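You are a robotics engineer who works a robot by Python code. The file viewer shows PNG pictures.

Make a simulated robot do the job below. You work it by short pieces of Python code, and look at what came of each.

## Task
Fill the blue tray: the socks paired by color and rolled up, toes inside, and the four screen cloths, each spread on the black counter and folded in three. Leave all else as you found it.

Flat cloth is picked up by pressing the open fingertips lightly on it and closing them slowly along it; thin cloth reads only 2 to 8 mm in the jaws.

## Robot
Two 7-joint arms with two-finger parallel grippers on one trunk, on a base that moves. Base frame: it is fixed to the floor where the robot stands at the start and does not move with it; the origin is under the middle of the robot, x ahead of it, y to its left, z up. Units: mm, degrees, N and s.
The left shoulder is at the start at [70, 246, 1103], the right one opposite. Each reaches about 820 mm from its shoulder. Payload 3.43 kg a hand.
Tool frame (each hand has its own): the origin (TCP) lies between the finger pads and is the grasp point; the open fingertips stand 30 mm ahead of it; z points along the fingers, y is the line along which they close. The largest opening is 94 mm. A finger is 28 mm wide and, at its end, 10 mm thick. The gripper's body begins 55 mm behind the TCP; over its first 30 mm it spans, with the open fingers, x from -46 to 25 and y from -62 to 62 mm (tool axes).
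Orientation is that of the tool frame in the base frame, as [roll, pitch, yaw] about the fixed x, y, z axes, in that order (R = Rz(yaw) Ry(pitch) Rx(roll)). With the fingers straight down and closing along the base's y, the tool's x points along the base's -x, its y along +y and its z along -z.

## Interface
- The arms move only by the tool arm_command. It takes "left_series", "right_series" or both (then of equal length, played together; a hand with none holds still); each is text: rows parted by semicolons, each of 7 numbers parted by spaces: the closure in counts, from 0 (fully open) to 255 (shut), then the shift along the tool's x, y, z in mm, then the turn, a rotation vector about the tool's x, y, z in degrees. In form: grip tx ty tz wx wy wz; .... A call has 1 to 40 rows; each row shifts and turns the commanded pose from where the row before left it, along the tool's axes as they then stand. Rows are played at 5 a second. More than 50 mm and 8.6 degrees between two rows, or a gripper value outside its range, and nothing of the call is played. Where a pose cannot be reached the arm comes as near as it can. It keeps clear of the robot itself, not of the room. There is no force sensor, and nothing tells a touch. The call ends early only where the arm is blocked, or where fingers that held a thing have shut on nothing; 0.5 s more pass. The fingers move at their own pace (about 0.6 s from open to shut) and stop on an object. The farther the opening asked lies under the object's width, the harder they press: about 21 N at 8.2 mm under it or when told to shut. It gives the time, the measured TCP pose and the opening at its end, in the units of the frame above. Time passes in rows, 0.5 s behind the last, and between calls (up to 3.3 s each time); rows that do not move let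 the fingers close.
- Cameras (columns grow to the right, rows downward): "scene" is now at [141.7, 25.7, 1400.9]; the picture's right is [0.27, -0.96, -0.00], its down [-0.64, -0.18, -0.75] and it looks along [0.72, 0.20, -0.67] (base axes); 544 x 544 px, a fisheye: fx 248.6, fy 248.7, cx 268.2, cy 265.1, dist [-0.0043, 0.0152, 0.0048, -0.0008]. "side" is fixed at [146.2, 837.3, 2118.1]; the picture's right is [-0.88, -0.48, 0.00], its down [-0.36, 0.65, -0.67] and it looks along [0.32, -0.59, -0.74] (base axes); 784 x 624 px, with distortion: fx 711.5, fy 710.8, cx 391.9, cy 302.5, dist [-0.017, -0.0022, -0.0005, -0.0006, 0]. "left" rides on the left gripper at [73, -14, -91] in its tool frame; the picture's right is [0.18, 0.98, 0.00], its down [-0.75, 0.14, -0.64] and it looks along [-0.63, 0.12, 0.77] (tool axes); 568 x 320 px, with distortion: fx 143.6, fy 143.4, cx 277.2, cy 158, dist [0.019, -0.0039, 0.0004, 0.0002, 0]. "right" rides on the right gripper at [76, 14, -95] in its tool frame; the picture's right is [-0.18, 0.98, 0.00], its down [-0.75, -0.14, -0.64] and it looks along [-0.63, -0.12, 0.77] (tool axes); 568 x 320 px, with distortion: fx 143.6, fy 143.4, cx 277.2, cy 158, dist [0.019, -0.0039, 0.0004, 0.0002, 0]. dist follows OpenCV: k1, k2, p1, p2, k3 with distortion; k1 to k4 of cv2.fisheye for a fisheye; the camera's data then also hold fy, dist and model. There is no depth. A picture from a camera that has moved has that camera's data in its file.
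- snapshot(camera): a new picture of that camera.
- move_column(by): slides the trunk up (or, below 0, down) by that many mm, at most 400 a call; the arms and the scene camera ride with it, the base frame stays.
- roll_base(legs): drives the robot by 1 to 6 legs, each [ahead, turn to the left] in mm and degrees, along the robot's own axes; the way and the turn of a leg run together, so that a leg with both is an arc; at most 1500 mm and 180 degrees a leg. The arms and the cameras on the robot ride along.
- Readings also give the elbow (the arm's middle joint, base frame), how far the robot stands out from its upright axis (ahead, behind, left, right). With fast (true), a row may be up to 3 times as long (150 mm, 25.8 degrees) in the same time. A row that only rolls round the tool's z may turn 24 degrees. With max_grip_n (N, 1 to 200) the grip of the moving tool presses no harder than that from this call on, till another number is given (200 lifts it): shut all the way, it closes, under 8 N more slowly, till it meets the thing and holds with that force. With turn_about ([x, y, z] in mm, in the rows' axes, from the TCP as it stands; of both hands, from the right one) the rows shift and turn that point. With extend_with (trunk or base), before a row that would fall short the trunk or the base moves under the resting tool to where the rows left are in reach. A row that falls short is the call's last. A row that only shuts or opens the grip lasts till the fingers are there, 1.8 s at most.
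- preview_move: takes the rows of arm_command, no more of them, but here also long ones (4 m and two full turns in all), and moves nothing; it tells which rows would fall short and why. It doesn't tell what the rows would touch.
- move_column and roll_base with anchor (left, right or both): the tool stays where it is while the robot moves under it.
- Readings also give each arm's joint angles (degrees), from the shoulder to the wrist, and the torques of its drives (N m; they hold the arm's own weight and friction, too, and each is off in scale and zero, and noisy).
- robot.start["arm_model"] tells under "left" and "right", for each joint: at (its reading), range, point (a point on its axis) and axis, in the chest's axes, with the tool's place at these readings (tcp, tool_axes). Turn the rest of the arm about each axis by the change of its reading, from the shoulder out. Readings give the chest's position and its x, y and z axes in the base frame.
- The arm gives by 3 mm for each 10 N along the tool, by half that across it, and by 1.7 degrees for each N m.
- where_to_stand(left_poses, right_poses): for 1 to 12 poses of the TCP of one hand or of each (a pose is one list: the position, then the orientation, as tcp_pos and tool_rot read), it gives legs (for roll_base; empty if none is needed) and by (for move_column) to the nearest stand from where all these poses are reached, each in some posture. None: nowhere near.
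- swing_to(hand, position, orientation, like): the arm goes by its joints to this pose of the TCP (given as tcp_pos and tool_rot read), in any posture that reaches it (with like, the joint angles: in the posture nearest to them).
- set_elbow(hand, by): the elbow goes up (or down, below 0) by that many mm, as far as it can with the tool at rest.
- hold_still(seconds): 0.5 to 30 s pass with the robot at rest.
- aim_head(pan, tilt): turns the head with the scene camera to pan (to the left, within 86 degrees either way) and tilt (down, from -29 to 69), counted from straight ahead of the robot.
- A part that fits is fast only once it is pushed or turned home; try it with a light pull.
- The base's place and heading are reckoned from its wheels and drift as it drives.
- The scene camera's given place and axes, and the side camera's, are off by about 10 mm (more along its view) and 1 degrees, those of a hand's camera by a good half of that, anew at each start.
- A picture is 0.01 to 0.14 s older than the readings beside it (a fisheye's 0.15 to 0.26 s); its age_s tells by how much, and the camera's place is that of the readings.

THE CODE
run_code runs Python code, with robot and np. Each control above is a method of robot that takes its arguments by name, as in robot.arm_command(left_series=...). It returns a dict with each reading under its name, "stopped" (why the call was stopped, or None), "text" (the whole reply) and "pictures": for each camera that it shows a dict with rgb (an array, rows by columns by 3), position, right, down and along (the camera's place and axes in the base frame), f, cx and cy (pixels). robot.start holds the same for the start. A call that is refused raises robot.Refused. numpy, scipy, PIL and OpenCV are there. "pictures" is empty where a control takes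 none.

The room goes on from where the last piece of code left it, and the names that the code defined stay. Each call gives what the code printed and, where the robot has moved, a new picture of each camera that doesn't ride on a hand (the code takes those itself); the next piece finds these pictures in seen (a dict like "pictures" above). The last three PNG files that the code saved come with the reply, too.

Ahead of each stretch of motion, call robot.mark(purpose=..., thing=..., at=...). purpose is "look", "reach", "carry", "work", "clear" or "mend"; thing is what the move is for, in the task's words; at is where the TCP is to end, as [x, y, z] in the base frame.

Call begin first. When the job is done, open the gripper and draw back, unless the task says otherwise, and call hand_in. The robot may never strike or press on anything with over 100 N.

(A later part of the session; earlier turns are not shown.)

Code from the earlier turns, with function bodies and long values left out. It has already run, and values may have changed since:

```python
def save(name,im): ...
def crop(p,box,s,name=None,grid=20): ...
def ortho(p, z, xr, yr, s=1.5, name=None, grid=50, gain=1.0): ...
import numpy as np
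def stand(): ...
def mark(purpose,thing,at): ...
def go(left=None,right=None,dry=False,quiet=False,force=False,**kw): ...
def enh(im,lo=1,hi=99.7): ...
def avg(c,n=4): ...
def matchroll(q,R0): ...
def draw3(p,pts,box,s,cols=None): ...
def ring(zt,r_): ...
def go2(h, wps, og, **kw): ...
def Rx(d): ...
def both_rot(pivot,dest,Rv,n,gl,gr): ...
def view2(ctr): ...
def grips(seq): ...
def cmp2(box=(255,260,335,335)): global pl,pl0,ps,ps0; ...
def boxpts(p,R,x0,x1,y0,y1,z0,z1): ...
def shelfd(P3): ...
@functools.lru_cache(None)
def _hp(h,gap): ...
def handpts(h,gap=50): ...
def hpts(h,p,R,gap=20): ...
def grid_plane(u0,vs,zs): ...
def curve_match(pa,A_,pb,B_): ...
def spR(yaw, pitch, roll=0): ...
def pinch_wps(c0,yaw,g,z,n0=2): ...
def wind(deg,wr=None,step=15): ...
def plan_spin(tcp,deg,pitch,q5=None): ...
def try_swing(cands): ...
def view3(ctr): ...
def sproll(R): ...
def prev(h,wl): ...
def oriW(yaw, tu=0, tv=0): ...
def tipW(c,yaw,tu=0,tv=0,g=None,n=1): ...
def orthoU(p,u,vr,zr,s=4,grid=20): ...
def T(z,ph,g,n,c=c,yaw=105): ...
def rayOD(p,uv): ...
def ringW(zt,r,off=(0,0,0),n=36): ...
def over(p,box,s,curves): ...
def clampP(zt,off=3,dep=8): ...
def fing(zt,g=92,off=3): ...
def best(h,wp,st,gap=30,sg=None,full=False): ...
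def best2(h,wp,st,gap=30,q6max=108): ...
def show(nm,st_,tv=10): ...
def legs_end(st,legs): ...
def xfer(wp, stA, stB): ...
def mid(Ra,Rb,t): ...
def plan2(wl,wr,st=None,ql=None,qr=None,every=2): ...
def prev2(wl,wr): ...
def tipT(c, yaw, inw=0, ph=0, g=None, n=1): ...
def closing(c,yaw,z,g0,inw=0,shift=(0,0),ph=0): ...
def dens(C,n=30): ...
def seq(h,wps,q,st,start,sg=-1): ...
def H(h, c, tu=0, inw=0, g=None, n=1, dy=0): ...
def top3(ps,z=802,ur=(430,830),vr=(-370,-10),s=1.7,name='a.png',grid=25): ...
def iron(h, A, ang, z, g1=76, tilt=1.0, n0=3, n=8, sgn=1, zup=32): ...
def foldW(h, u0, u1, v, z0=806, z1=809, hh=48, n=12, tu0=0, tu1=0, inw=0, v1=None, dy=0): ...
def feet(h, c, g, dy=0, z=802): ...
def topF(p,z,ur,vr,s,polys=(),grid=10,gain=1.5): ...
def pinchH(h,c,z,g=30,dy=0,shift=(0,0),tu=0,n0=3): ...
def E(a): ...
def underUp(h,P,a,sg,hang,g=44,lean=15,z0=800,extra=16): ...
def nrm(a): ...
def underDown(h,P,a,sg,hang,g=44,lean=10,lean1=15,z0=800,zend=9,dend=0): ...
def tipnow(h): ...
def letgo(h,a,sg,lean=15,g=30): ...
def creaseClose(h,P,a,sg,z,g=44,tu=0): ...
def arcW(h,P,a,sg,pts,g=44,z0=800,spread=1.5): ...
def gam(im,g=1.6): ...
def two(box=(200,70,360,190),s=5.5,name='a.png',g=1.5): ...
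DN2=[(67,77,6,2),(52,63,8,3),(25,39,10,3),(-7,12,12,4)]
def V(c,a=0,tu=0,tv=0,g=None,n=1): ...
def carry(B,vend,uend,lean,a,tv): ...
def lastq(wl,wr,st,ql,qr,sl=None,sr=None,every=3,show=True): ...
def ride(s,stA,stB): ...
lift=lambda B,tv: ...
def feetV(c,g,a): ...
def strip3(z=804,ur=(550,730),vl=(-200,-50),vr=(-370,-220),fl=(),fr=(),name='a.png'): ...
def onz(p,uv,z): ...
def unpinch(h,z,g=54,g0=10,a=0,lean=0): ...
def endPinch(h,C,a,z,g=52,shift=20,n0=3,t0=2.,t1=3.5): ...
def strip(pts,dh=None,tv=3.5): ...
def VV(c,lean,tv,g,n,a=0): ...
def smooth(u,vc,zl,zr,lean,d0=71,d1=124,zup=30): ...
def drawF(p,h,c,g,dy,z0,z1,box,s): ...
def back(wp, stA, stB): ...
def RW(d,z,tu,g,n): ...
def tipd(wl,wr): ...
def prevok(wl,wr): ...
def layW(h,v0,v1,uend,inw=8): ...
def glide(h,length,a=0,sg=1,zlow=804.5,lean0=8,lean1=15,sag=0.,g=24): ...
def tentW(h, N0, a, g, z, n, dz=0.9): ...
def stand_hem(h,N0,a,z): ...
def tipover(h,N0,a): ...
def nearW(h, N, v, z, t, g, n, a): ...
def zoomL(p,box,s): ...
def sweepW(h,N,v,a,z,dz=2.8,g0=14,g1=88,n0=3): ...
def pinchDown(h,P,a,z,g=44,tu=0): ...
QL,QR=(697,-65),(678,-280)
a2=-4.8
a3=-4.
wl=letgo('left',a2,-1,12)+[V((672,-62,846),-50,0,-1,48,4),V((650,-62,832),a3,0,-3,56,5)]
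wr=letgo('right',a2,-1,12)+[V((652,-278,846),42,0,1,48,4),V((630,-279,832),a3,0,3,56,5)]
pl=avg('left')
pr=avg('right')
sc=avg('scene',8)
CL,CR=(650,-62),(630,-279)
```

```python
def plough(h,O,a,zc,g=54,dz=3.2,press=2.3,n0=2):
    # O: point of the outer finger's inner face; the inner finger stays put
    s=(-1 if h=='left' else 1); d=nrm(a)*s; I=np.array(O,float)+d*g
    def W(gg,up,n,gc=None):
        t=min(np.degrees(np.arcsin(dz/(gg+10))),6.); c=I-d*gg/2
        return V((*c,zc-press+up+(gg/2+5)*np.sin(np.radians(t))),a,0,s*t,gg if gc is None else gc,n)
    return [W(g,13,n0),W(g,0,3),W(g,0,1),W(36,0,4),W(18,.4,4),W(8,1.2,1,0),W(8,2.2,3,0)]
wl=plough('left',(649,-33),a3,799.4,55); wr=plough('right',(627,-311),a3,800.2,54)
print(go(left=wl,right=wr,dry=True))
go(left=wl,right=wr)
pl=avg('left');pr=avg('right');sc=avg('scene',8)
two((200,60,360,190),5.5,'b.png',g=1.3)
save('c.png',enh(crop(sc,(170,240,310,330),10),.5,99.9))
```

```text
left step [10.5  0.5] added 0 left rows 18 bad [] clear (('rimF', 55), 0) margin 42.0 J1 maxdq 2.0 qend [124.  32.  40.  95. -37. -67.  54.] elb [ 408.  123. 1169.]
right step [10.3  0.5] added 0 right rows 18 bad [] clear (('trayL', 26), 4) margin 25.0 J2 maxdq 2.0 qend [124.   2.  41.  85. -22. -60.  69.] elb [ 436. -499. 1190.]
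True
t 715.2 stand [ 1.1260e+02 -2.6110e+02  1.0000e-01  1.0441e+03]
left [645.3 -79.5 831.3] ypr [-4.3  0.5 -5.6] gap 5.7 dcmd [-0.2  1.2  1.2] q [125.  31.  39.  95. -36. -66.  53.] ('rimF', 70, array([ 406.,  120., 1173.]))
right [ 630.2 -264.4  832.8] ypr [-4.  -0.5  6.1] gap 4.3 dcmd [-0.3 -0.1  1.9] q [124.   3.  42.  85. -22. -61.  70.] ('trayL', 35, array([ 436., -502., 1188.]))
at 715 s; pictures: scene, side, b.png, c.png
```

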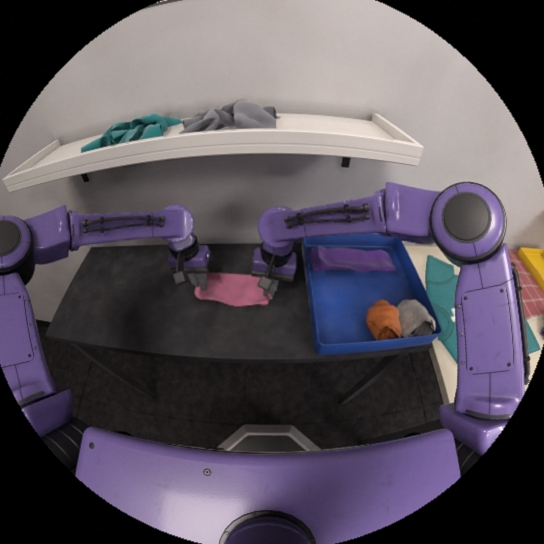

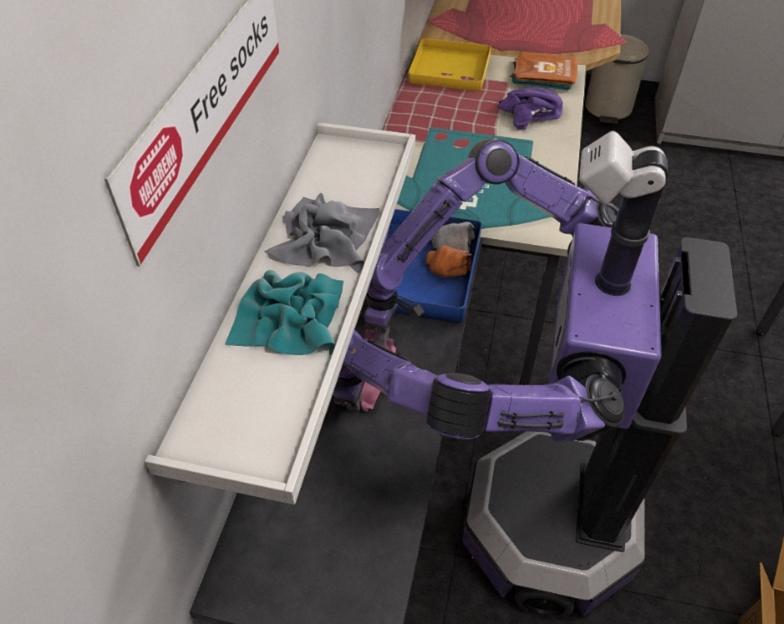

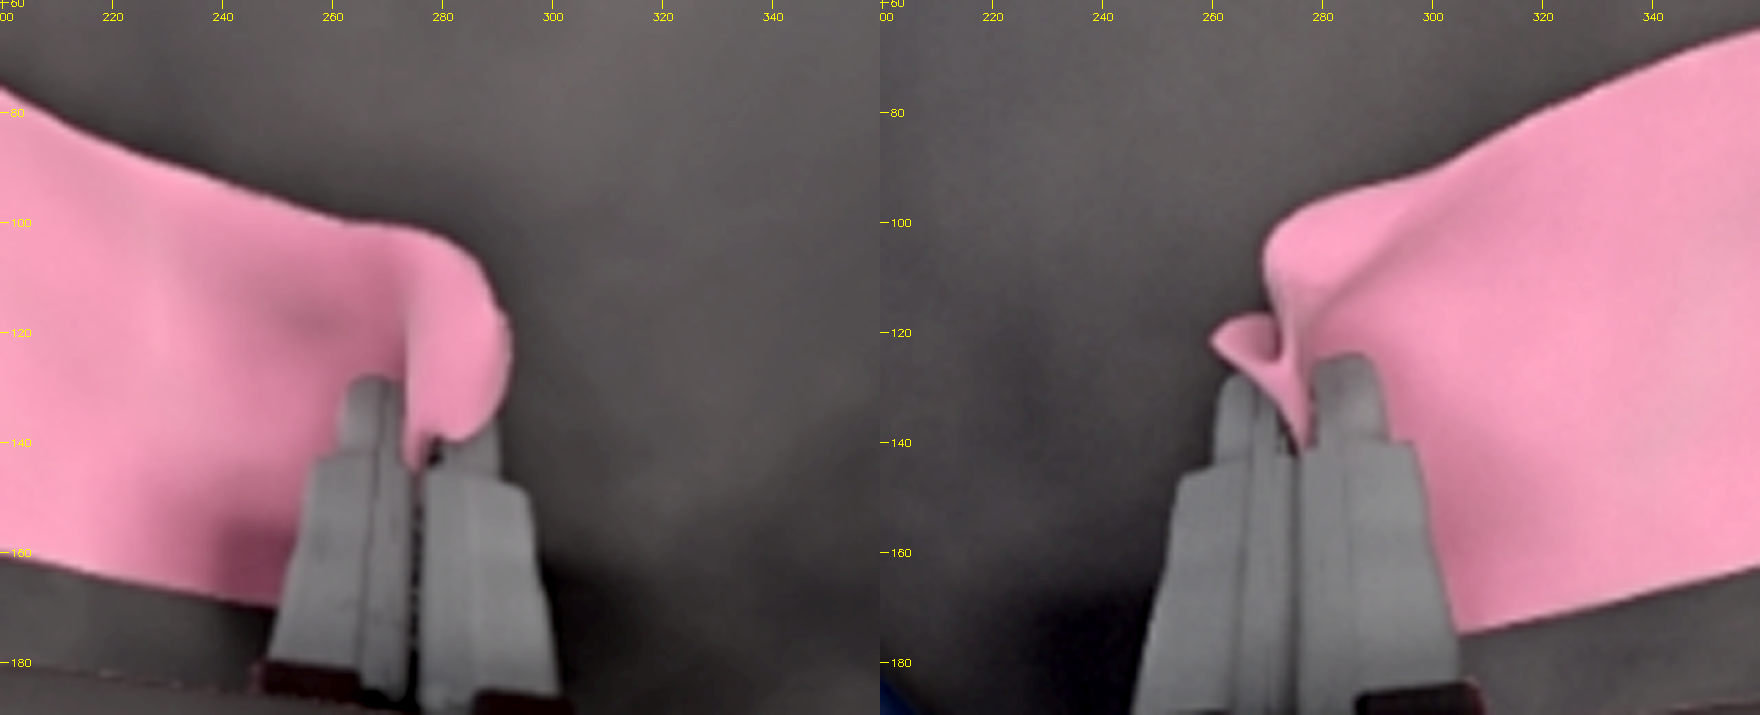

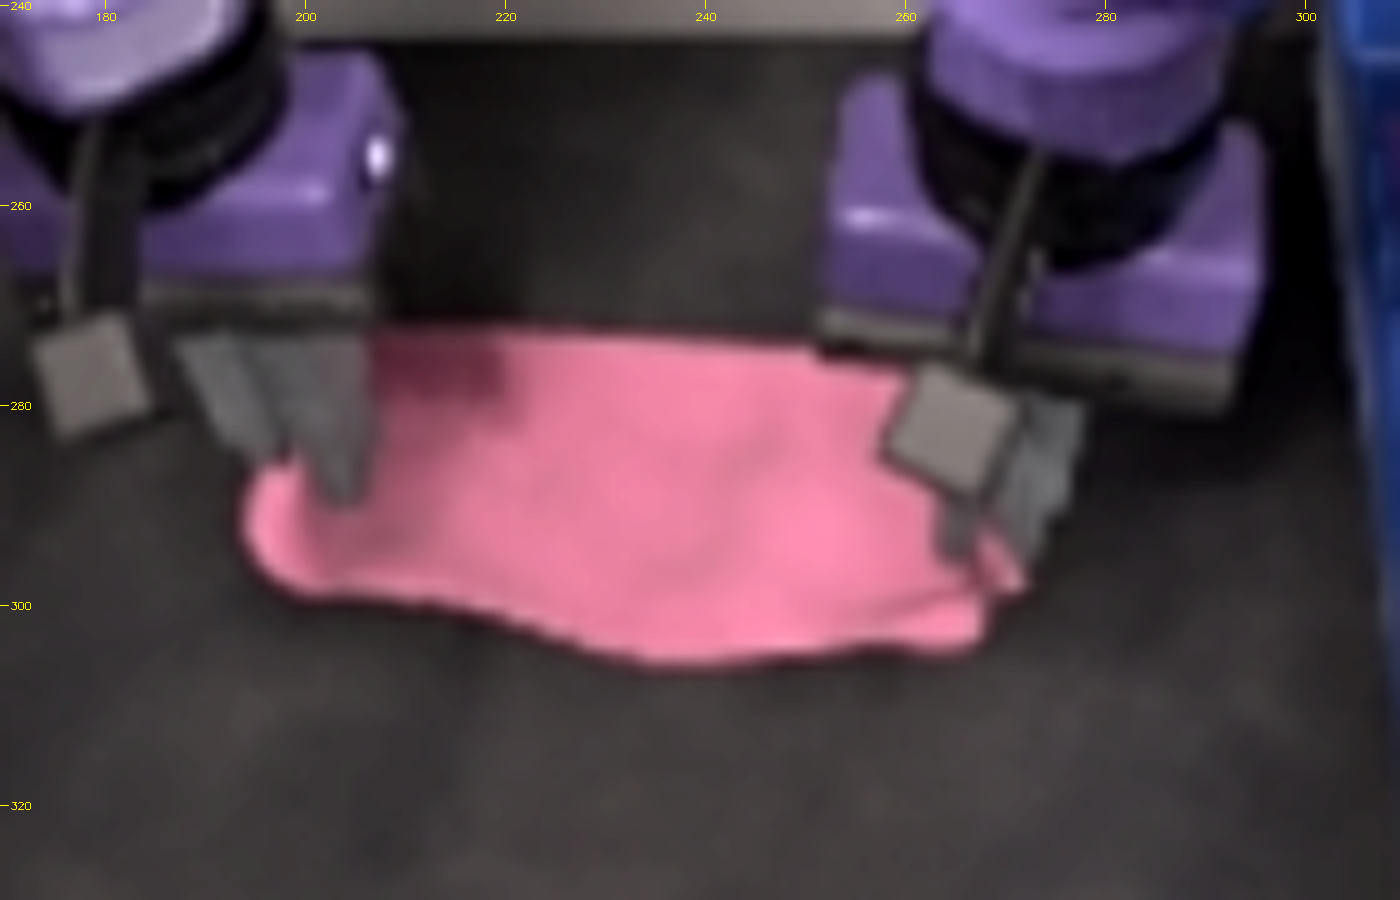

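```python
tl,tr=tipnow('left'),tipnow('right'); print(tl,tr); DH=np.linalg.norm((tl-tr)[:2])/2; cc=(tl+tr)/2; aa=-np.degrees(np.arctan2(tl[0]-tr[0],tl[1]-tr[1])); print(DH,cc,aa)
mark('carry','folded pink screen cloth',(642,-519,838))
wl,wr=strip([(cc[0]-2,cc[1]-1,815,aa,1,2),(cc[0]-8,cc[1]-8,848,aa+2,6,4)],tv=5)
print(go(left=wl,right=wr,dry=True))
go(left=wl,right=wr)
pl=avg('left');pr=avg('right');sc=avg('scene',8);sd=avg('side',4)
two((180,30,380,200),4.5,'b.png',g=1.3)
save('c.png',enh(crop(sc,(170,240,310,330),10),.5,99.9))
save('a.png',enh(crop(sd,(320,310,430,430),8),.5,99.9))
```

```text
[645.44241984 -83.87576656 800.24075617] [ 630.48782369 -261.12179749  801.04075617]
88.93789325182269 [ 637.96512176 -172.49878203  800.64075617] -4.822735468167162
left step [10.6  1.4] added 0 left rows 6 bad [] clear (('rimF', 52), 5) margin 36.0 J1 maxdq 2.0 qend [134.  33.  39. 103. -40. -65.  61.] elb [ 380.  130. 1201.]
right step [10.2  1.3] added 0 right rows 6 bad [] clear (('trayL', 38), 0) margin 25.0 J2 maxdq 2.0 qend [134.   3.  41.  93. -24. -57.  71.] elb [ 406. -505. 1231.]
True
t 717.1 stand [ 113.4 -260.9    0.  1044.1]
left [631.9 -88.4 876.6] ypr [-2.9  5.6 -4.7] gap 4.9 dcmd [ 0.6  0.5 -1.1] q [134.  33.  38. 103. -39. -65.  60.] ('rimF', 51, array([ 381.,  126., 1204.]))
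right [ 622.1 -271.5  877.3] ypr [-2.8  5.7  5.2] gap 4.3 dcmd [-0.2  0.3 -0.4] q [134.   4.  41.  93. -25. -58.  72.] ('rimF', 46, array([ 408., -508., 1229.]))
at 717 s; pictures: scene, side, b.png, c.png, a.png
```

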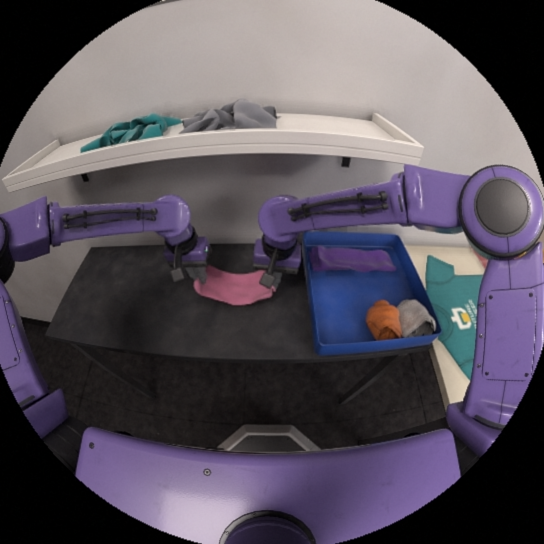

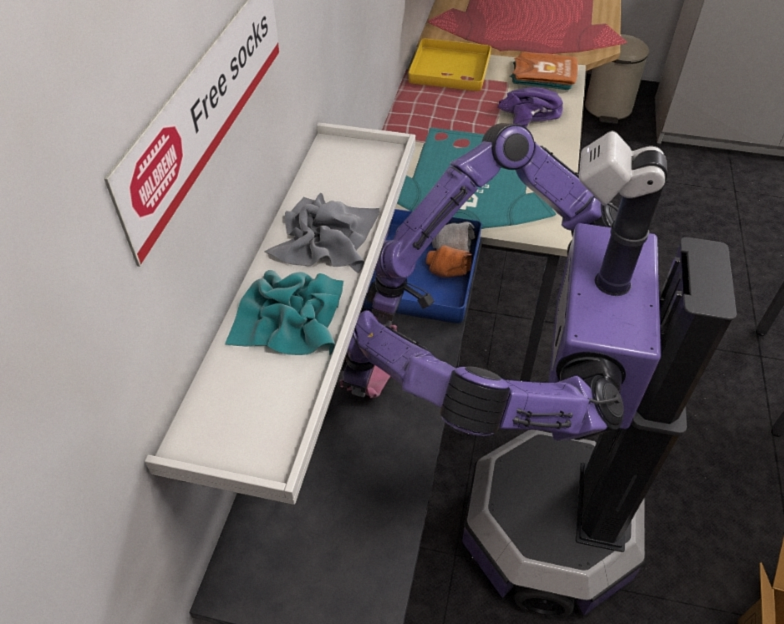

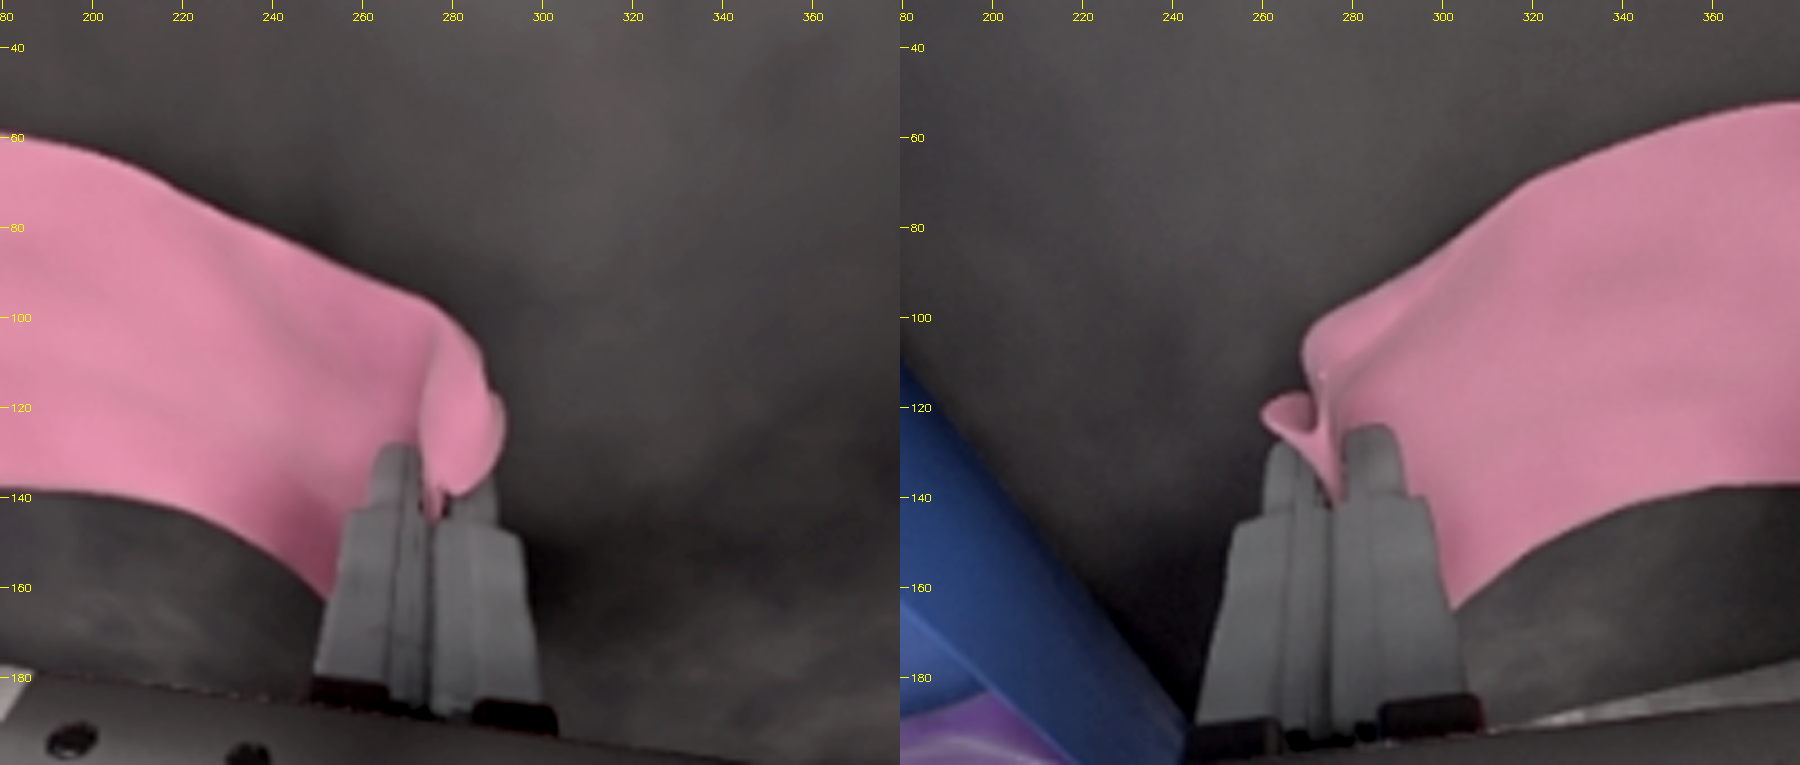

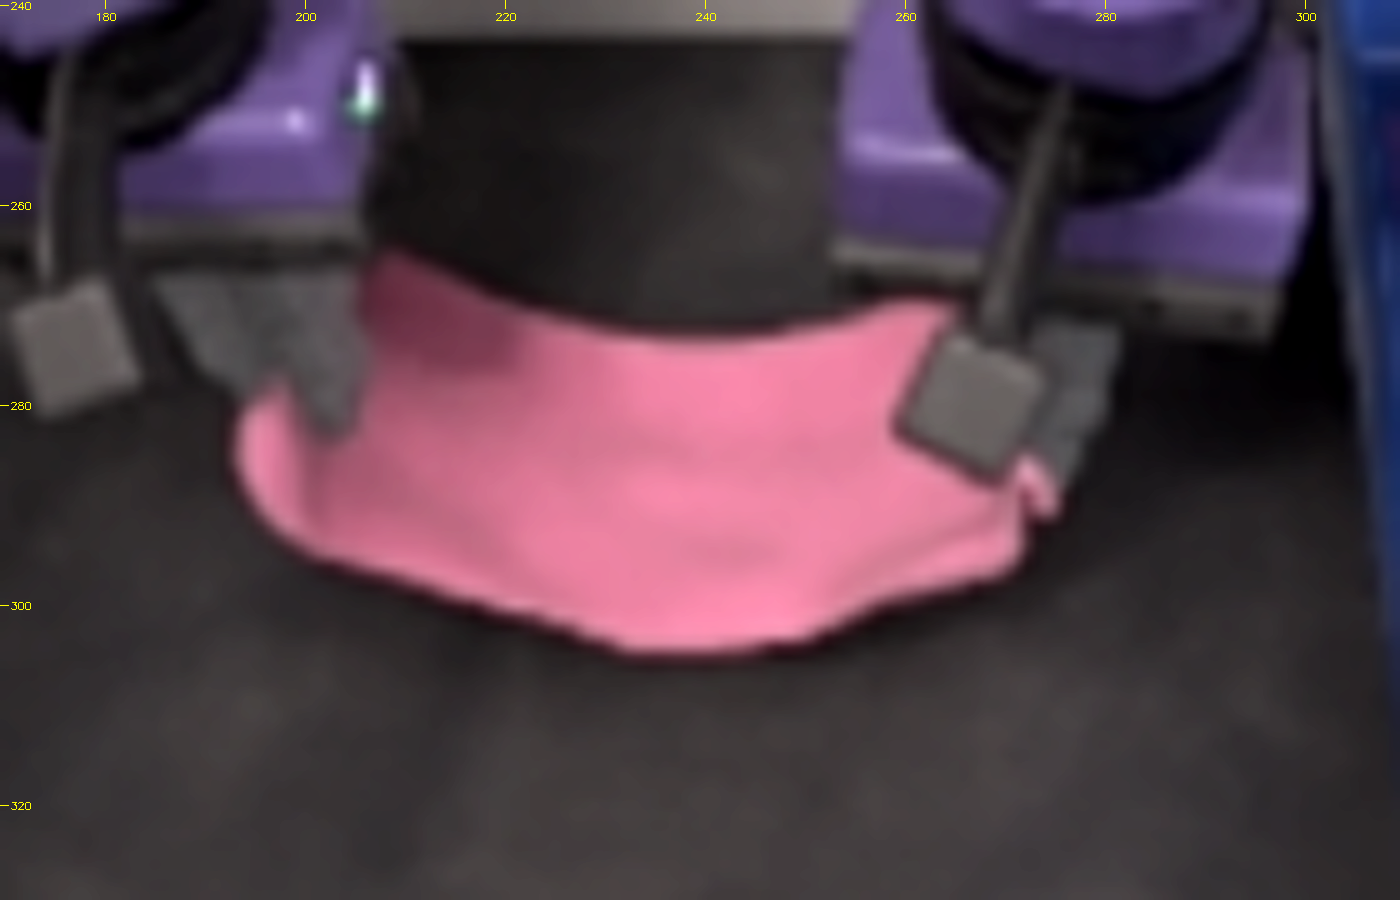

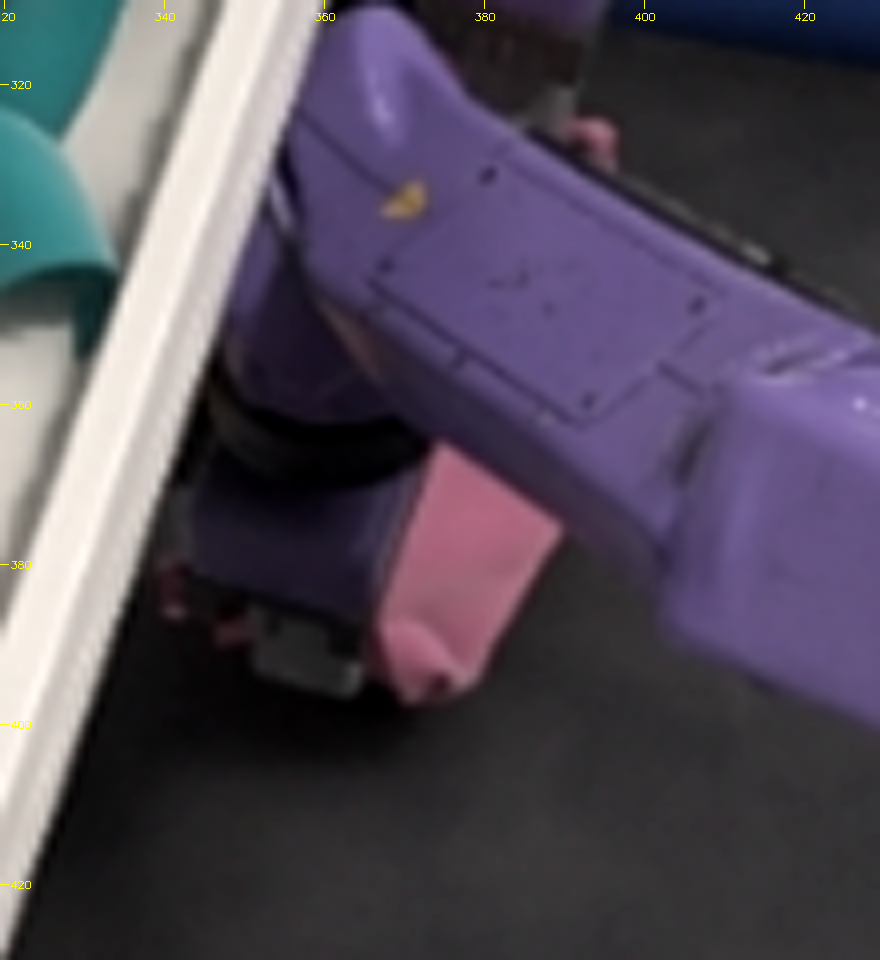

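```python
DH=95.5
wl,wr=strip([(618,-200,874,0,11,3),(608,-228,896,3,16,3)],tv=4)
print(go(left=wl,right=wr,dry=True))
go(left=wl,right=wr)
pl=avg('left');pr=avg('right');sc=avg('scene',8);sd=avg('side',4)
two((150,20,410,200),3.5,'b.png',g=1.3)
save('c.png',enh(crop(sc,(180,240,320,330),10),.5,99.9))
save('a.png',enh(crop(sd,(330,290,440,410),8),.5,99.9))
```

```text
left step [15.5  2. ] added 0 left rows 6 bad [] clear (('rimF', 38), 3) margin 21.0 J1 maxdq 4.0 qend [149.  27.  37. 117. -46. -56.  79.] elb [ 341.  101. 1260.]
right step [14.1  1.9] added 0 right rows 6 bad [] clear (('rimF', 34), 4) margin 22.0 J1 maxdq 3.0 qend [148.  13.  38. 110. -35. -50.  70.] elb [ 355. -555. 1274.]
True
t 718.8 stand [ 1.1370e+02 -2.6080e+02  1.0000e-01  1.0448e+03]
left [ 594.9 -130.   923.1] ypr [ 2.8 15.8 -3.8] gap 4.9 dcmd [ 0.3  1.1 -1.7] q [147.  28.  38. 117. -47. -57.  80.] ('rimF', 42, array([ 345.,  107., 1254.]))
right [ 605.4 -325.5  924. ] ypr [ 3.2 15.7  3.8] gap 4.3 dcmd [ 0.6  0.3 -0.8] q [148.  13.  38. 109. -36. -50.  70.] ('rimF', 34, array([ 357., -555., 1274.]))
at 719 s; pictures: scene, side, b.png, c.png, a.png
```

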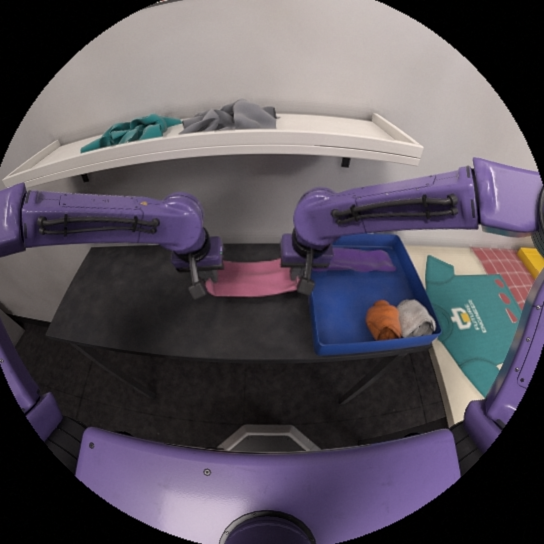

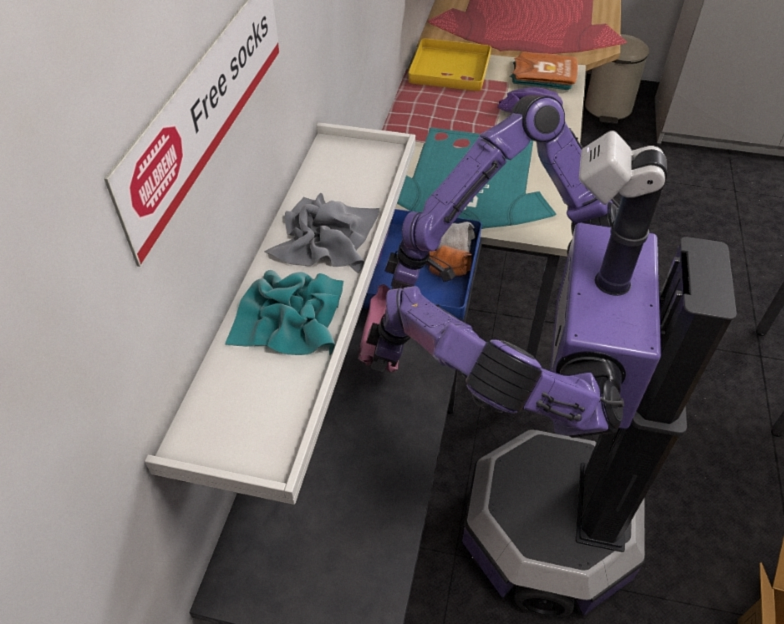

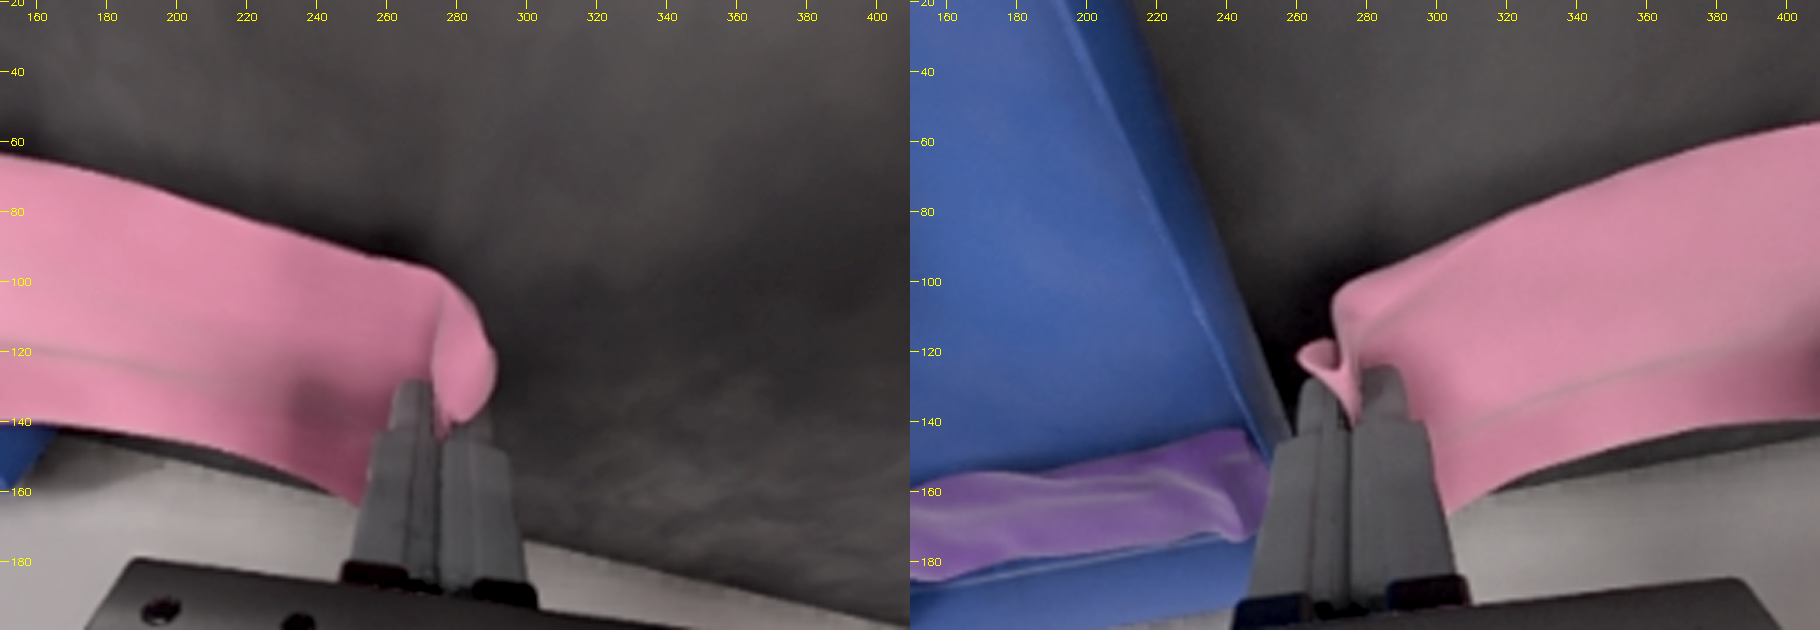

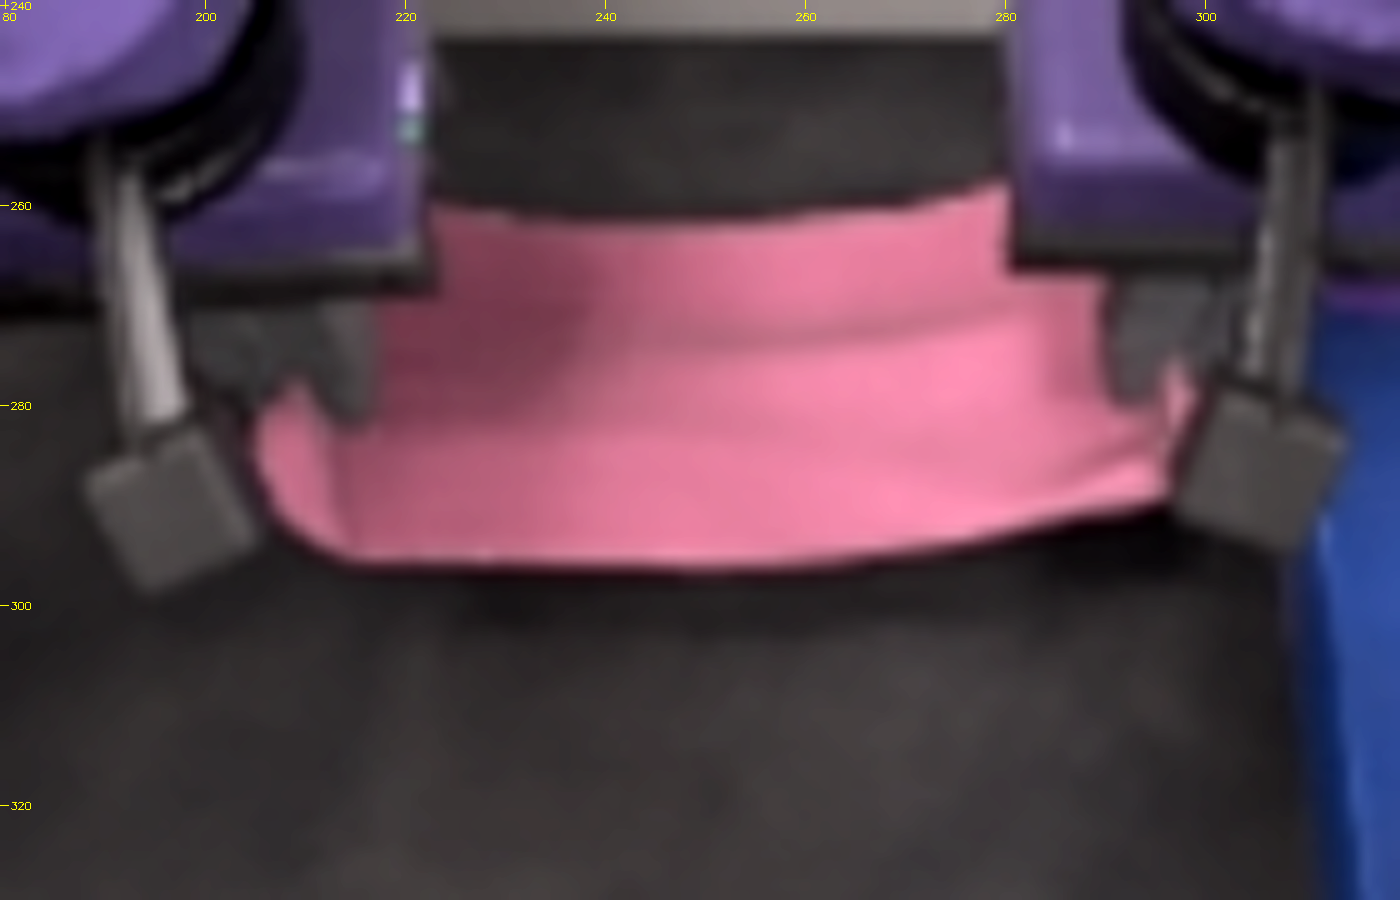

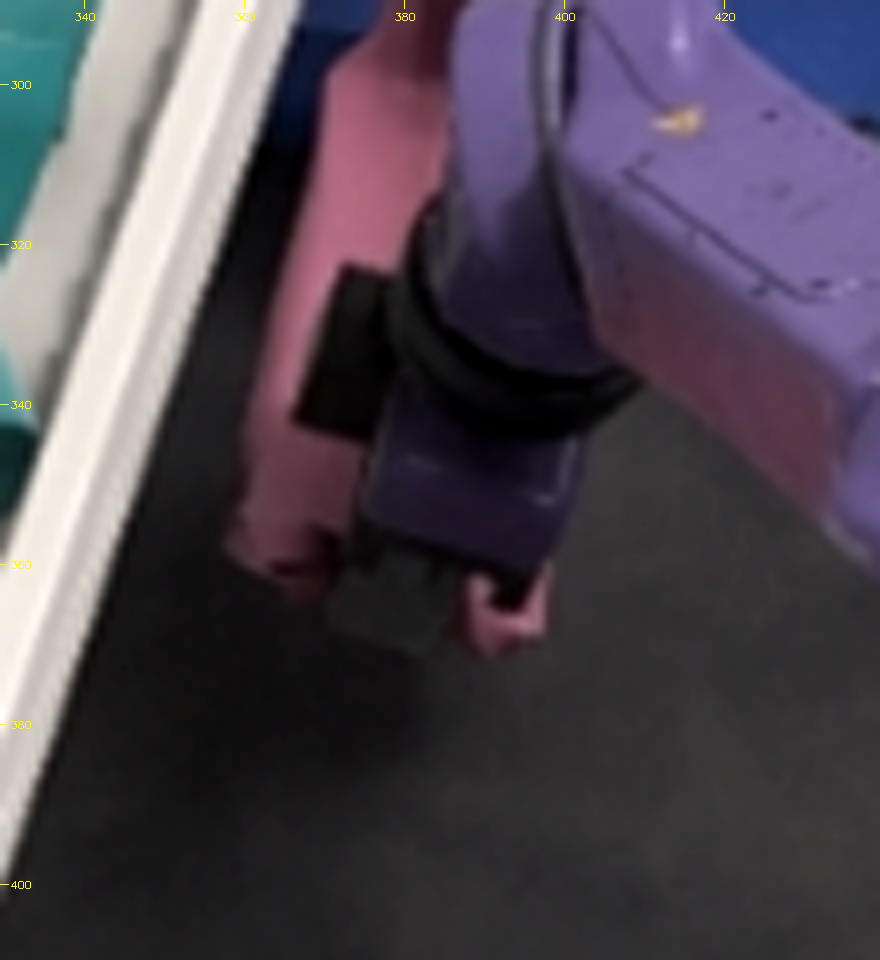

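```python
DH=96.5
pts=[(614,-320,904,2,18,5),(628,-440,904,1,18,6),(641,-508,892,0,16,4),(644,-519,858,0,10,3),(644,-519,828,0,5,3)]
wl,wr=strip(pts,tv=3.5)
print(go(left=wl,right=wr,dry=True)); ok=prevok(wl,wr)
ql,qr=np.array([147,28,38,117,-47,-57,80.]),np.array([148,13,38,109,-36,-50,70.])
_=lastq(wl,wr,stand(),ql,qr)
save('a.png',enh(ortho(sc,805,(450,830),(-700,-330),s=2.4,grid=25),.5,99.9))
```

```text
left step [21.3  2. ] added 0 left rows 21 bad [] clear (('rimF', 23), 12) margin 5.0 J2 maxdq 6.0 qend [102. -18.  70.  49. -42. -89.  89.] elb [ 447. -128. 1091.]
right step [21.6  2. ] added 0 right rows 21 bad [] clear (('rimF', 28), 8) margin 11.0 J1 maxdq 3.0 qend [141.  48.  20.  97. -38. -67.  39.] elb [ 331. -716. 1184.]
True
every row is in reach
0 [ 595. -143.  926.] (array([147,  26,  39, 116, -47, -57,  82]), ('rimF', 42)) | [ 605. -338.  926.] (array([149,  15,  37, 111, -37, -50,  70]), ('rimF', 35)) 97
3 [ 600. -202.  932.] (array([145,  16,  43, 110, -43, -56,  85]), ('rimF', 38)) | [ 607. -398.  932.] (array([152,  24,  32, 116, -42, -51,  67]), ('rimF', 32)) 97
6 [ 606. -262.  932.] (array([142,   6,  48, 102, -40, -57,  88]), ('rimF', 34)) | [ 611. -459.  932.] (array([155,  33,  26, 117, -45, -53,  62]), ('rimF', 30)) 97
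9 [ 614. -323.  932.] (array([137,  -2,  52,  91, -37, -62,  90]), ('rimF', 29)) | [ 618. -520.  932.] (array([158,  42,  20, 116, -47, -56,  55]), ('rimF', 29)) 97
12 [ 625. -382.  929.] (array([130, -11,  55,  76, -34, -69,  90]), ('rimF', 23)) | [ 627. -579.  929.] (array([159,  50,  16, 112, -47, -61,  49]), ('rimF', 55)) 97
15 [ 635. -415.  912.] (array([120, -16,  60,  62, -35, -77,  90]), ('rimF', 29)) | [ 635. -612.  912.] (array([154,  53,  18, 106, -46, -66,  45]), ('trayR', 58)) 97
18 [ 640. -421.  876.] (array([108, -17,  66,  54, -40, -85,  90]), ('trayL', 43)) | [ 640. -617.  876.] (array([146,  50,  19, 100, -42, -66,  41]), ('trayR', 45)) 98
20 [ 641. -421.  858.] (array([102, -18,  70,  49, -42, -89,  89]), ('trayL', 39)) | [ 641. -617.  858.] (array([141,  48,  20,  97, -38, -67,  39]), ('trayR', 41)) 98
at 719 s; pictures: scene, side, a.png
```

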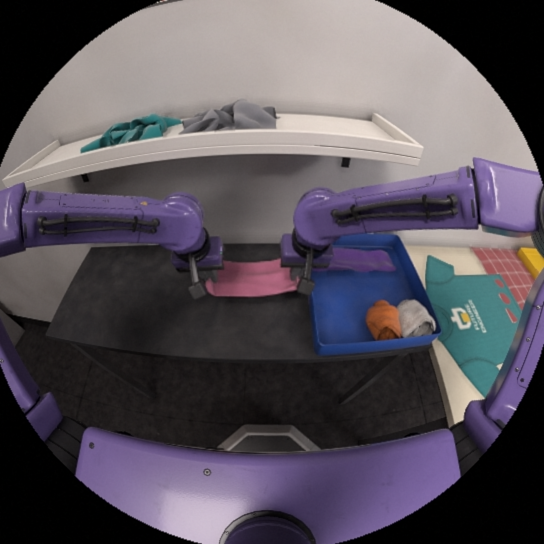

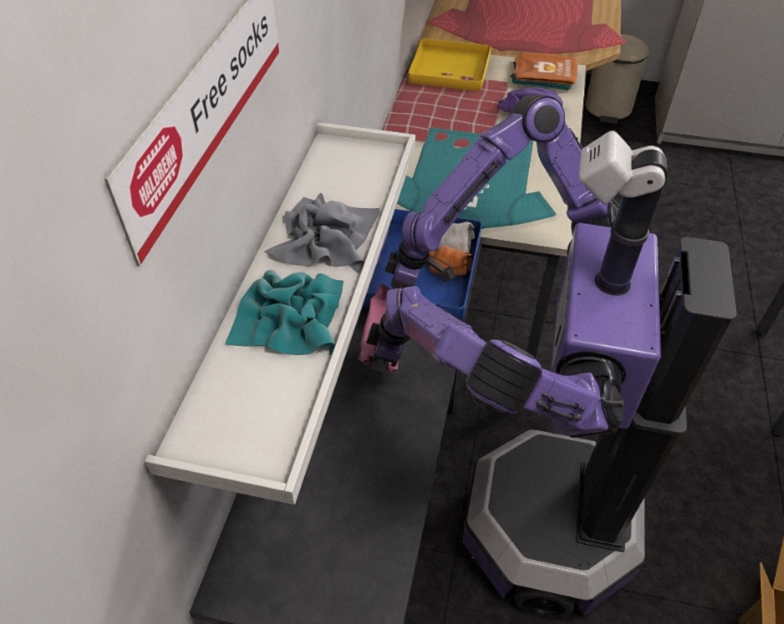

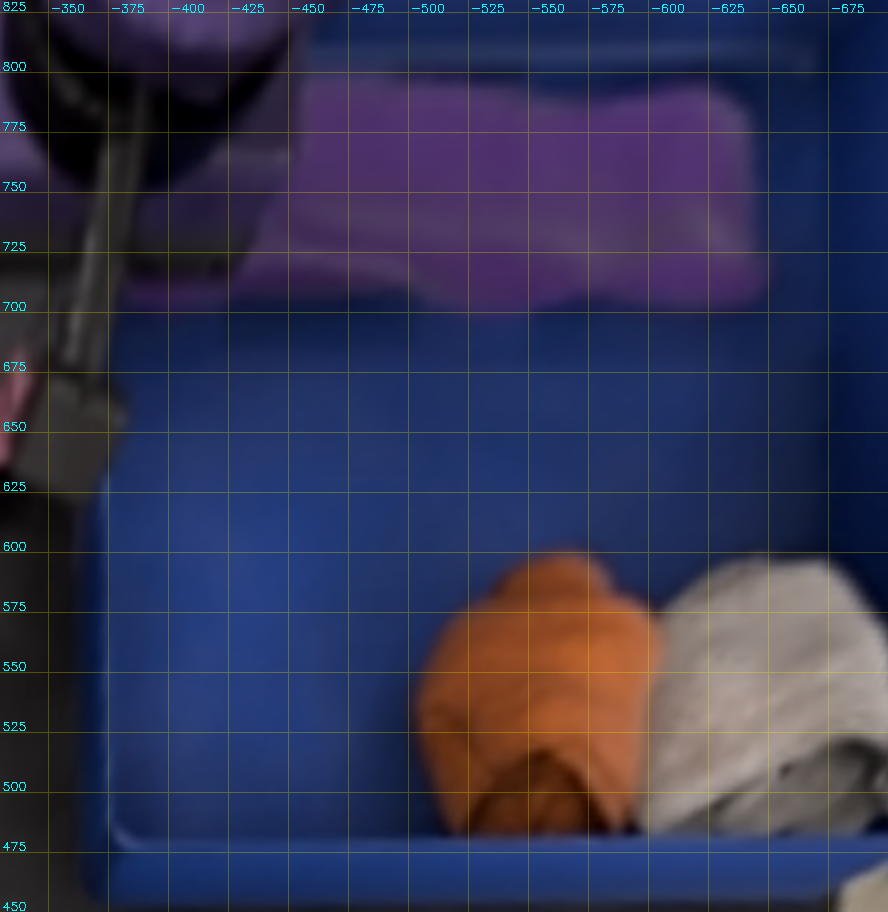

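```python
pts=[(614,-320,904,2,18,5),(626,-440,904,1,18,6),(637,-508,892,0,16,4),(641,-519,858,0,10,3),(639,-519,826,0,5,3),(638,-519,809.5,0,2,3)]
wl,wr=strip(pts,tv=3.5)
assert go(left=wl,right=wr,dry=True) and prevok(wl,wr)
go(left=wl,right=wr)
pl=avg('left');pr=avg('right');sc=avg('scene',8)
two((190,50,370,190),5,'b.png',g=1.3)
save('a.png',np.hstack([topF(pl,807,(570,730),(-510,-360),5,gain=1.3),topF(pr,807,(570,730),(-680,-530),5,gain=1.3)]))
```

```text
left step [21.3  2. ] added 0 left rows 24 bad [] clear (('rimF', 25), 12) margin 5.0 J2 maxdq 6.0 qend [ 97. -18.  74.  47. -45. -93.  90.] elb [ 450. -129. 1069.]
right step [21.6  2. ] added 0 right rows 24 bad [] clear (('rimF', 28), 8) margin 10.0 J1 maxdq 4.0 qend [138.  48.  21.  96. -37. -68.  39.] elb [ 341. -714. 1176.]
every row is in reach
t 724.2 stand [ 1.1330e+02 -2.6130e+02  1.0000e-01  1.0443e+03]
left [ 636.6 -419.6  837.1] ypr [ 0.   2.  -3.4] gap 4.9 dcmd [-0.4  1.1 -2.3] q [106. -21.  56.  47. -26. -83.  82.] ('trayL', 32, array([ 438., -143., 1102.]))
right [ 637.8 -617.7  839.3] ypr [0.1 2.1 3.7] gap 4.3 dcmd [ 0.8 -0.4 -0.1] q [139.  45.  18.  96. -34. -66.  36.] ('trayR', 33, array([ 343., -706., 1185.]))
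at 724 s; pictures: scene, side, b.png, a.png
```

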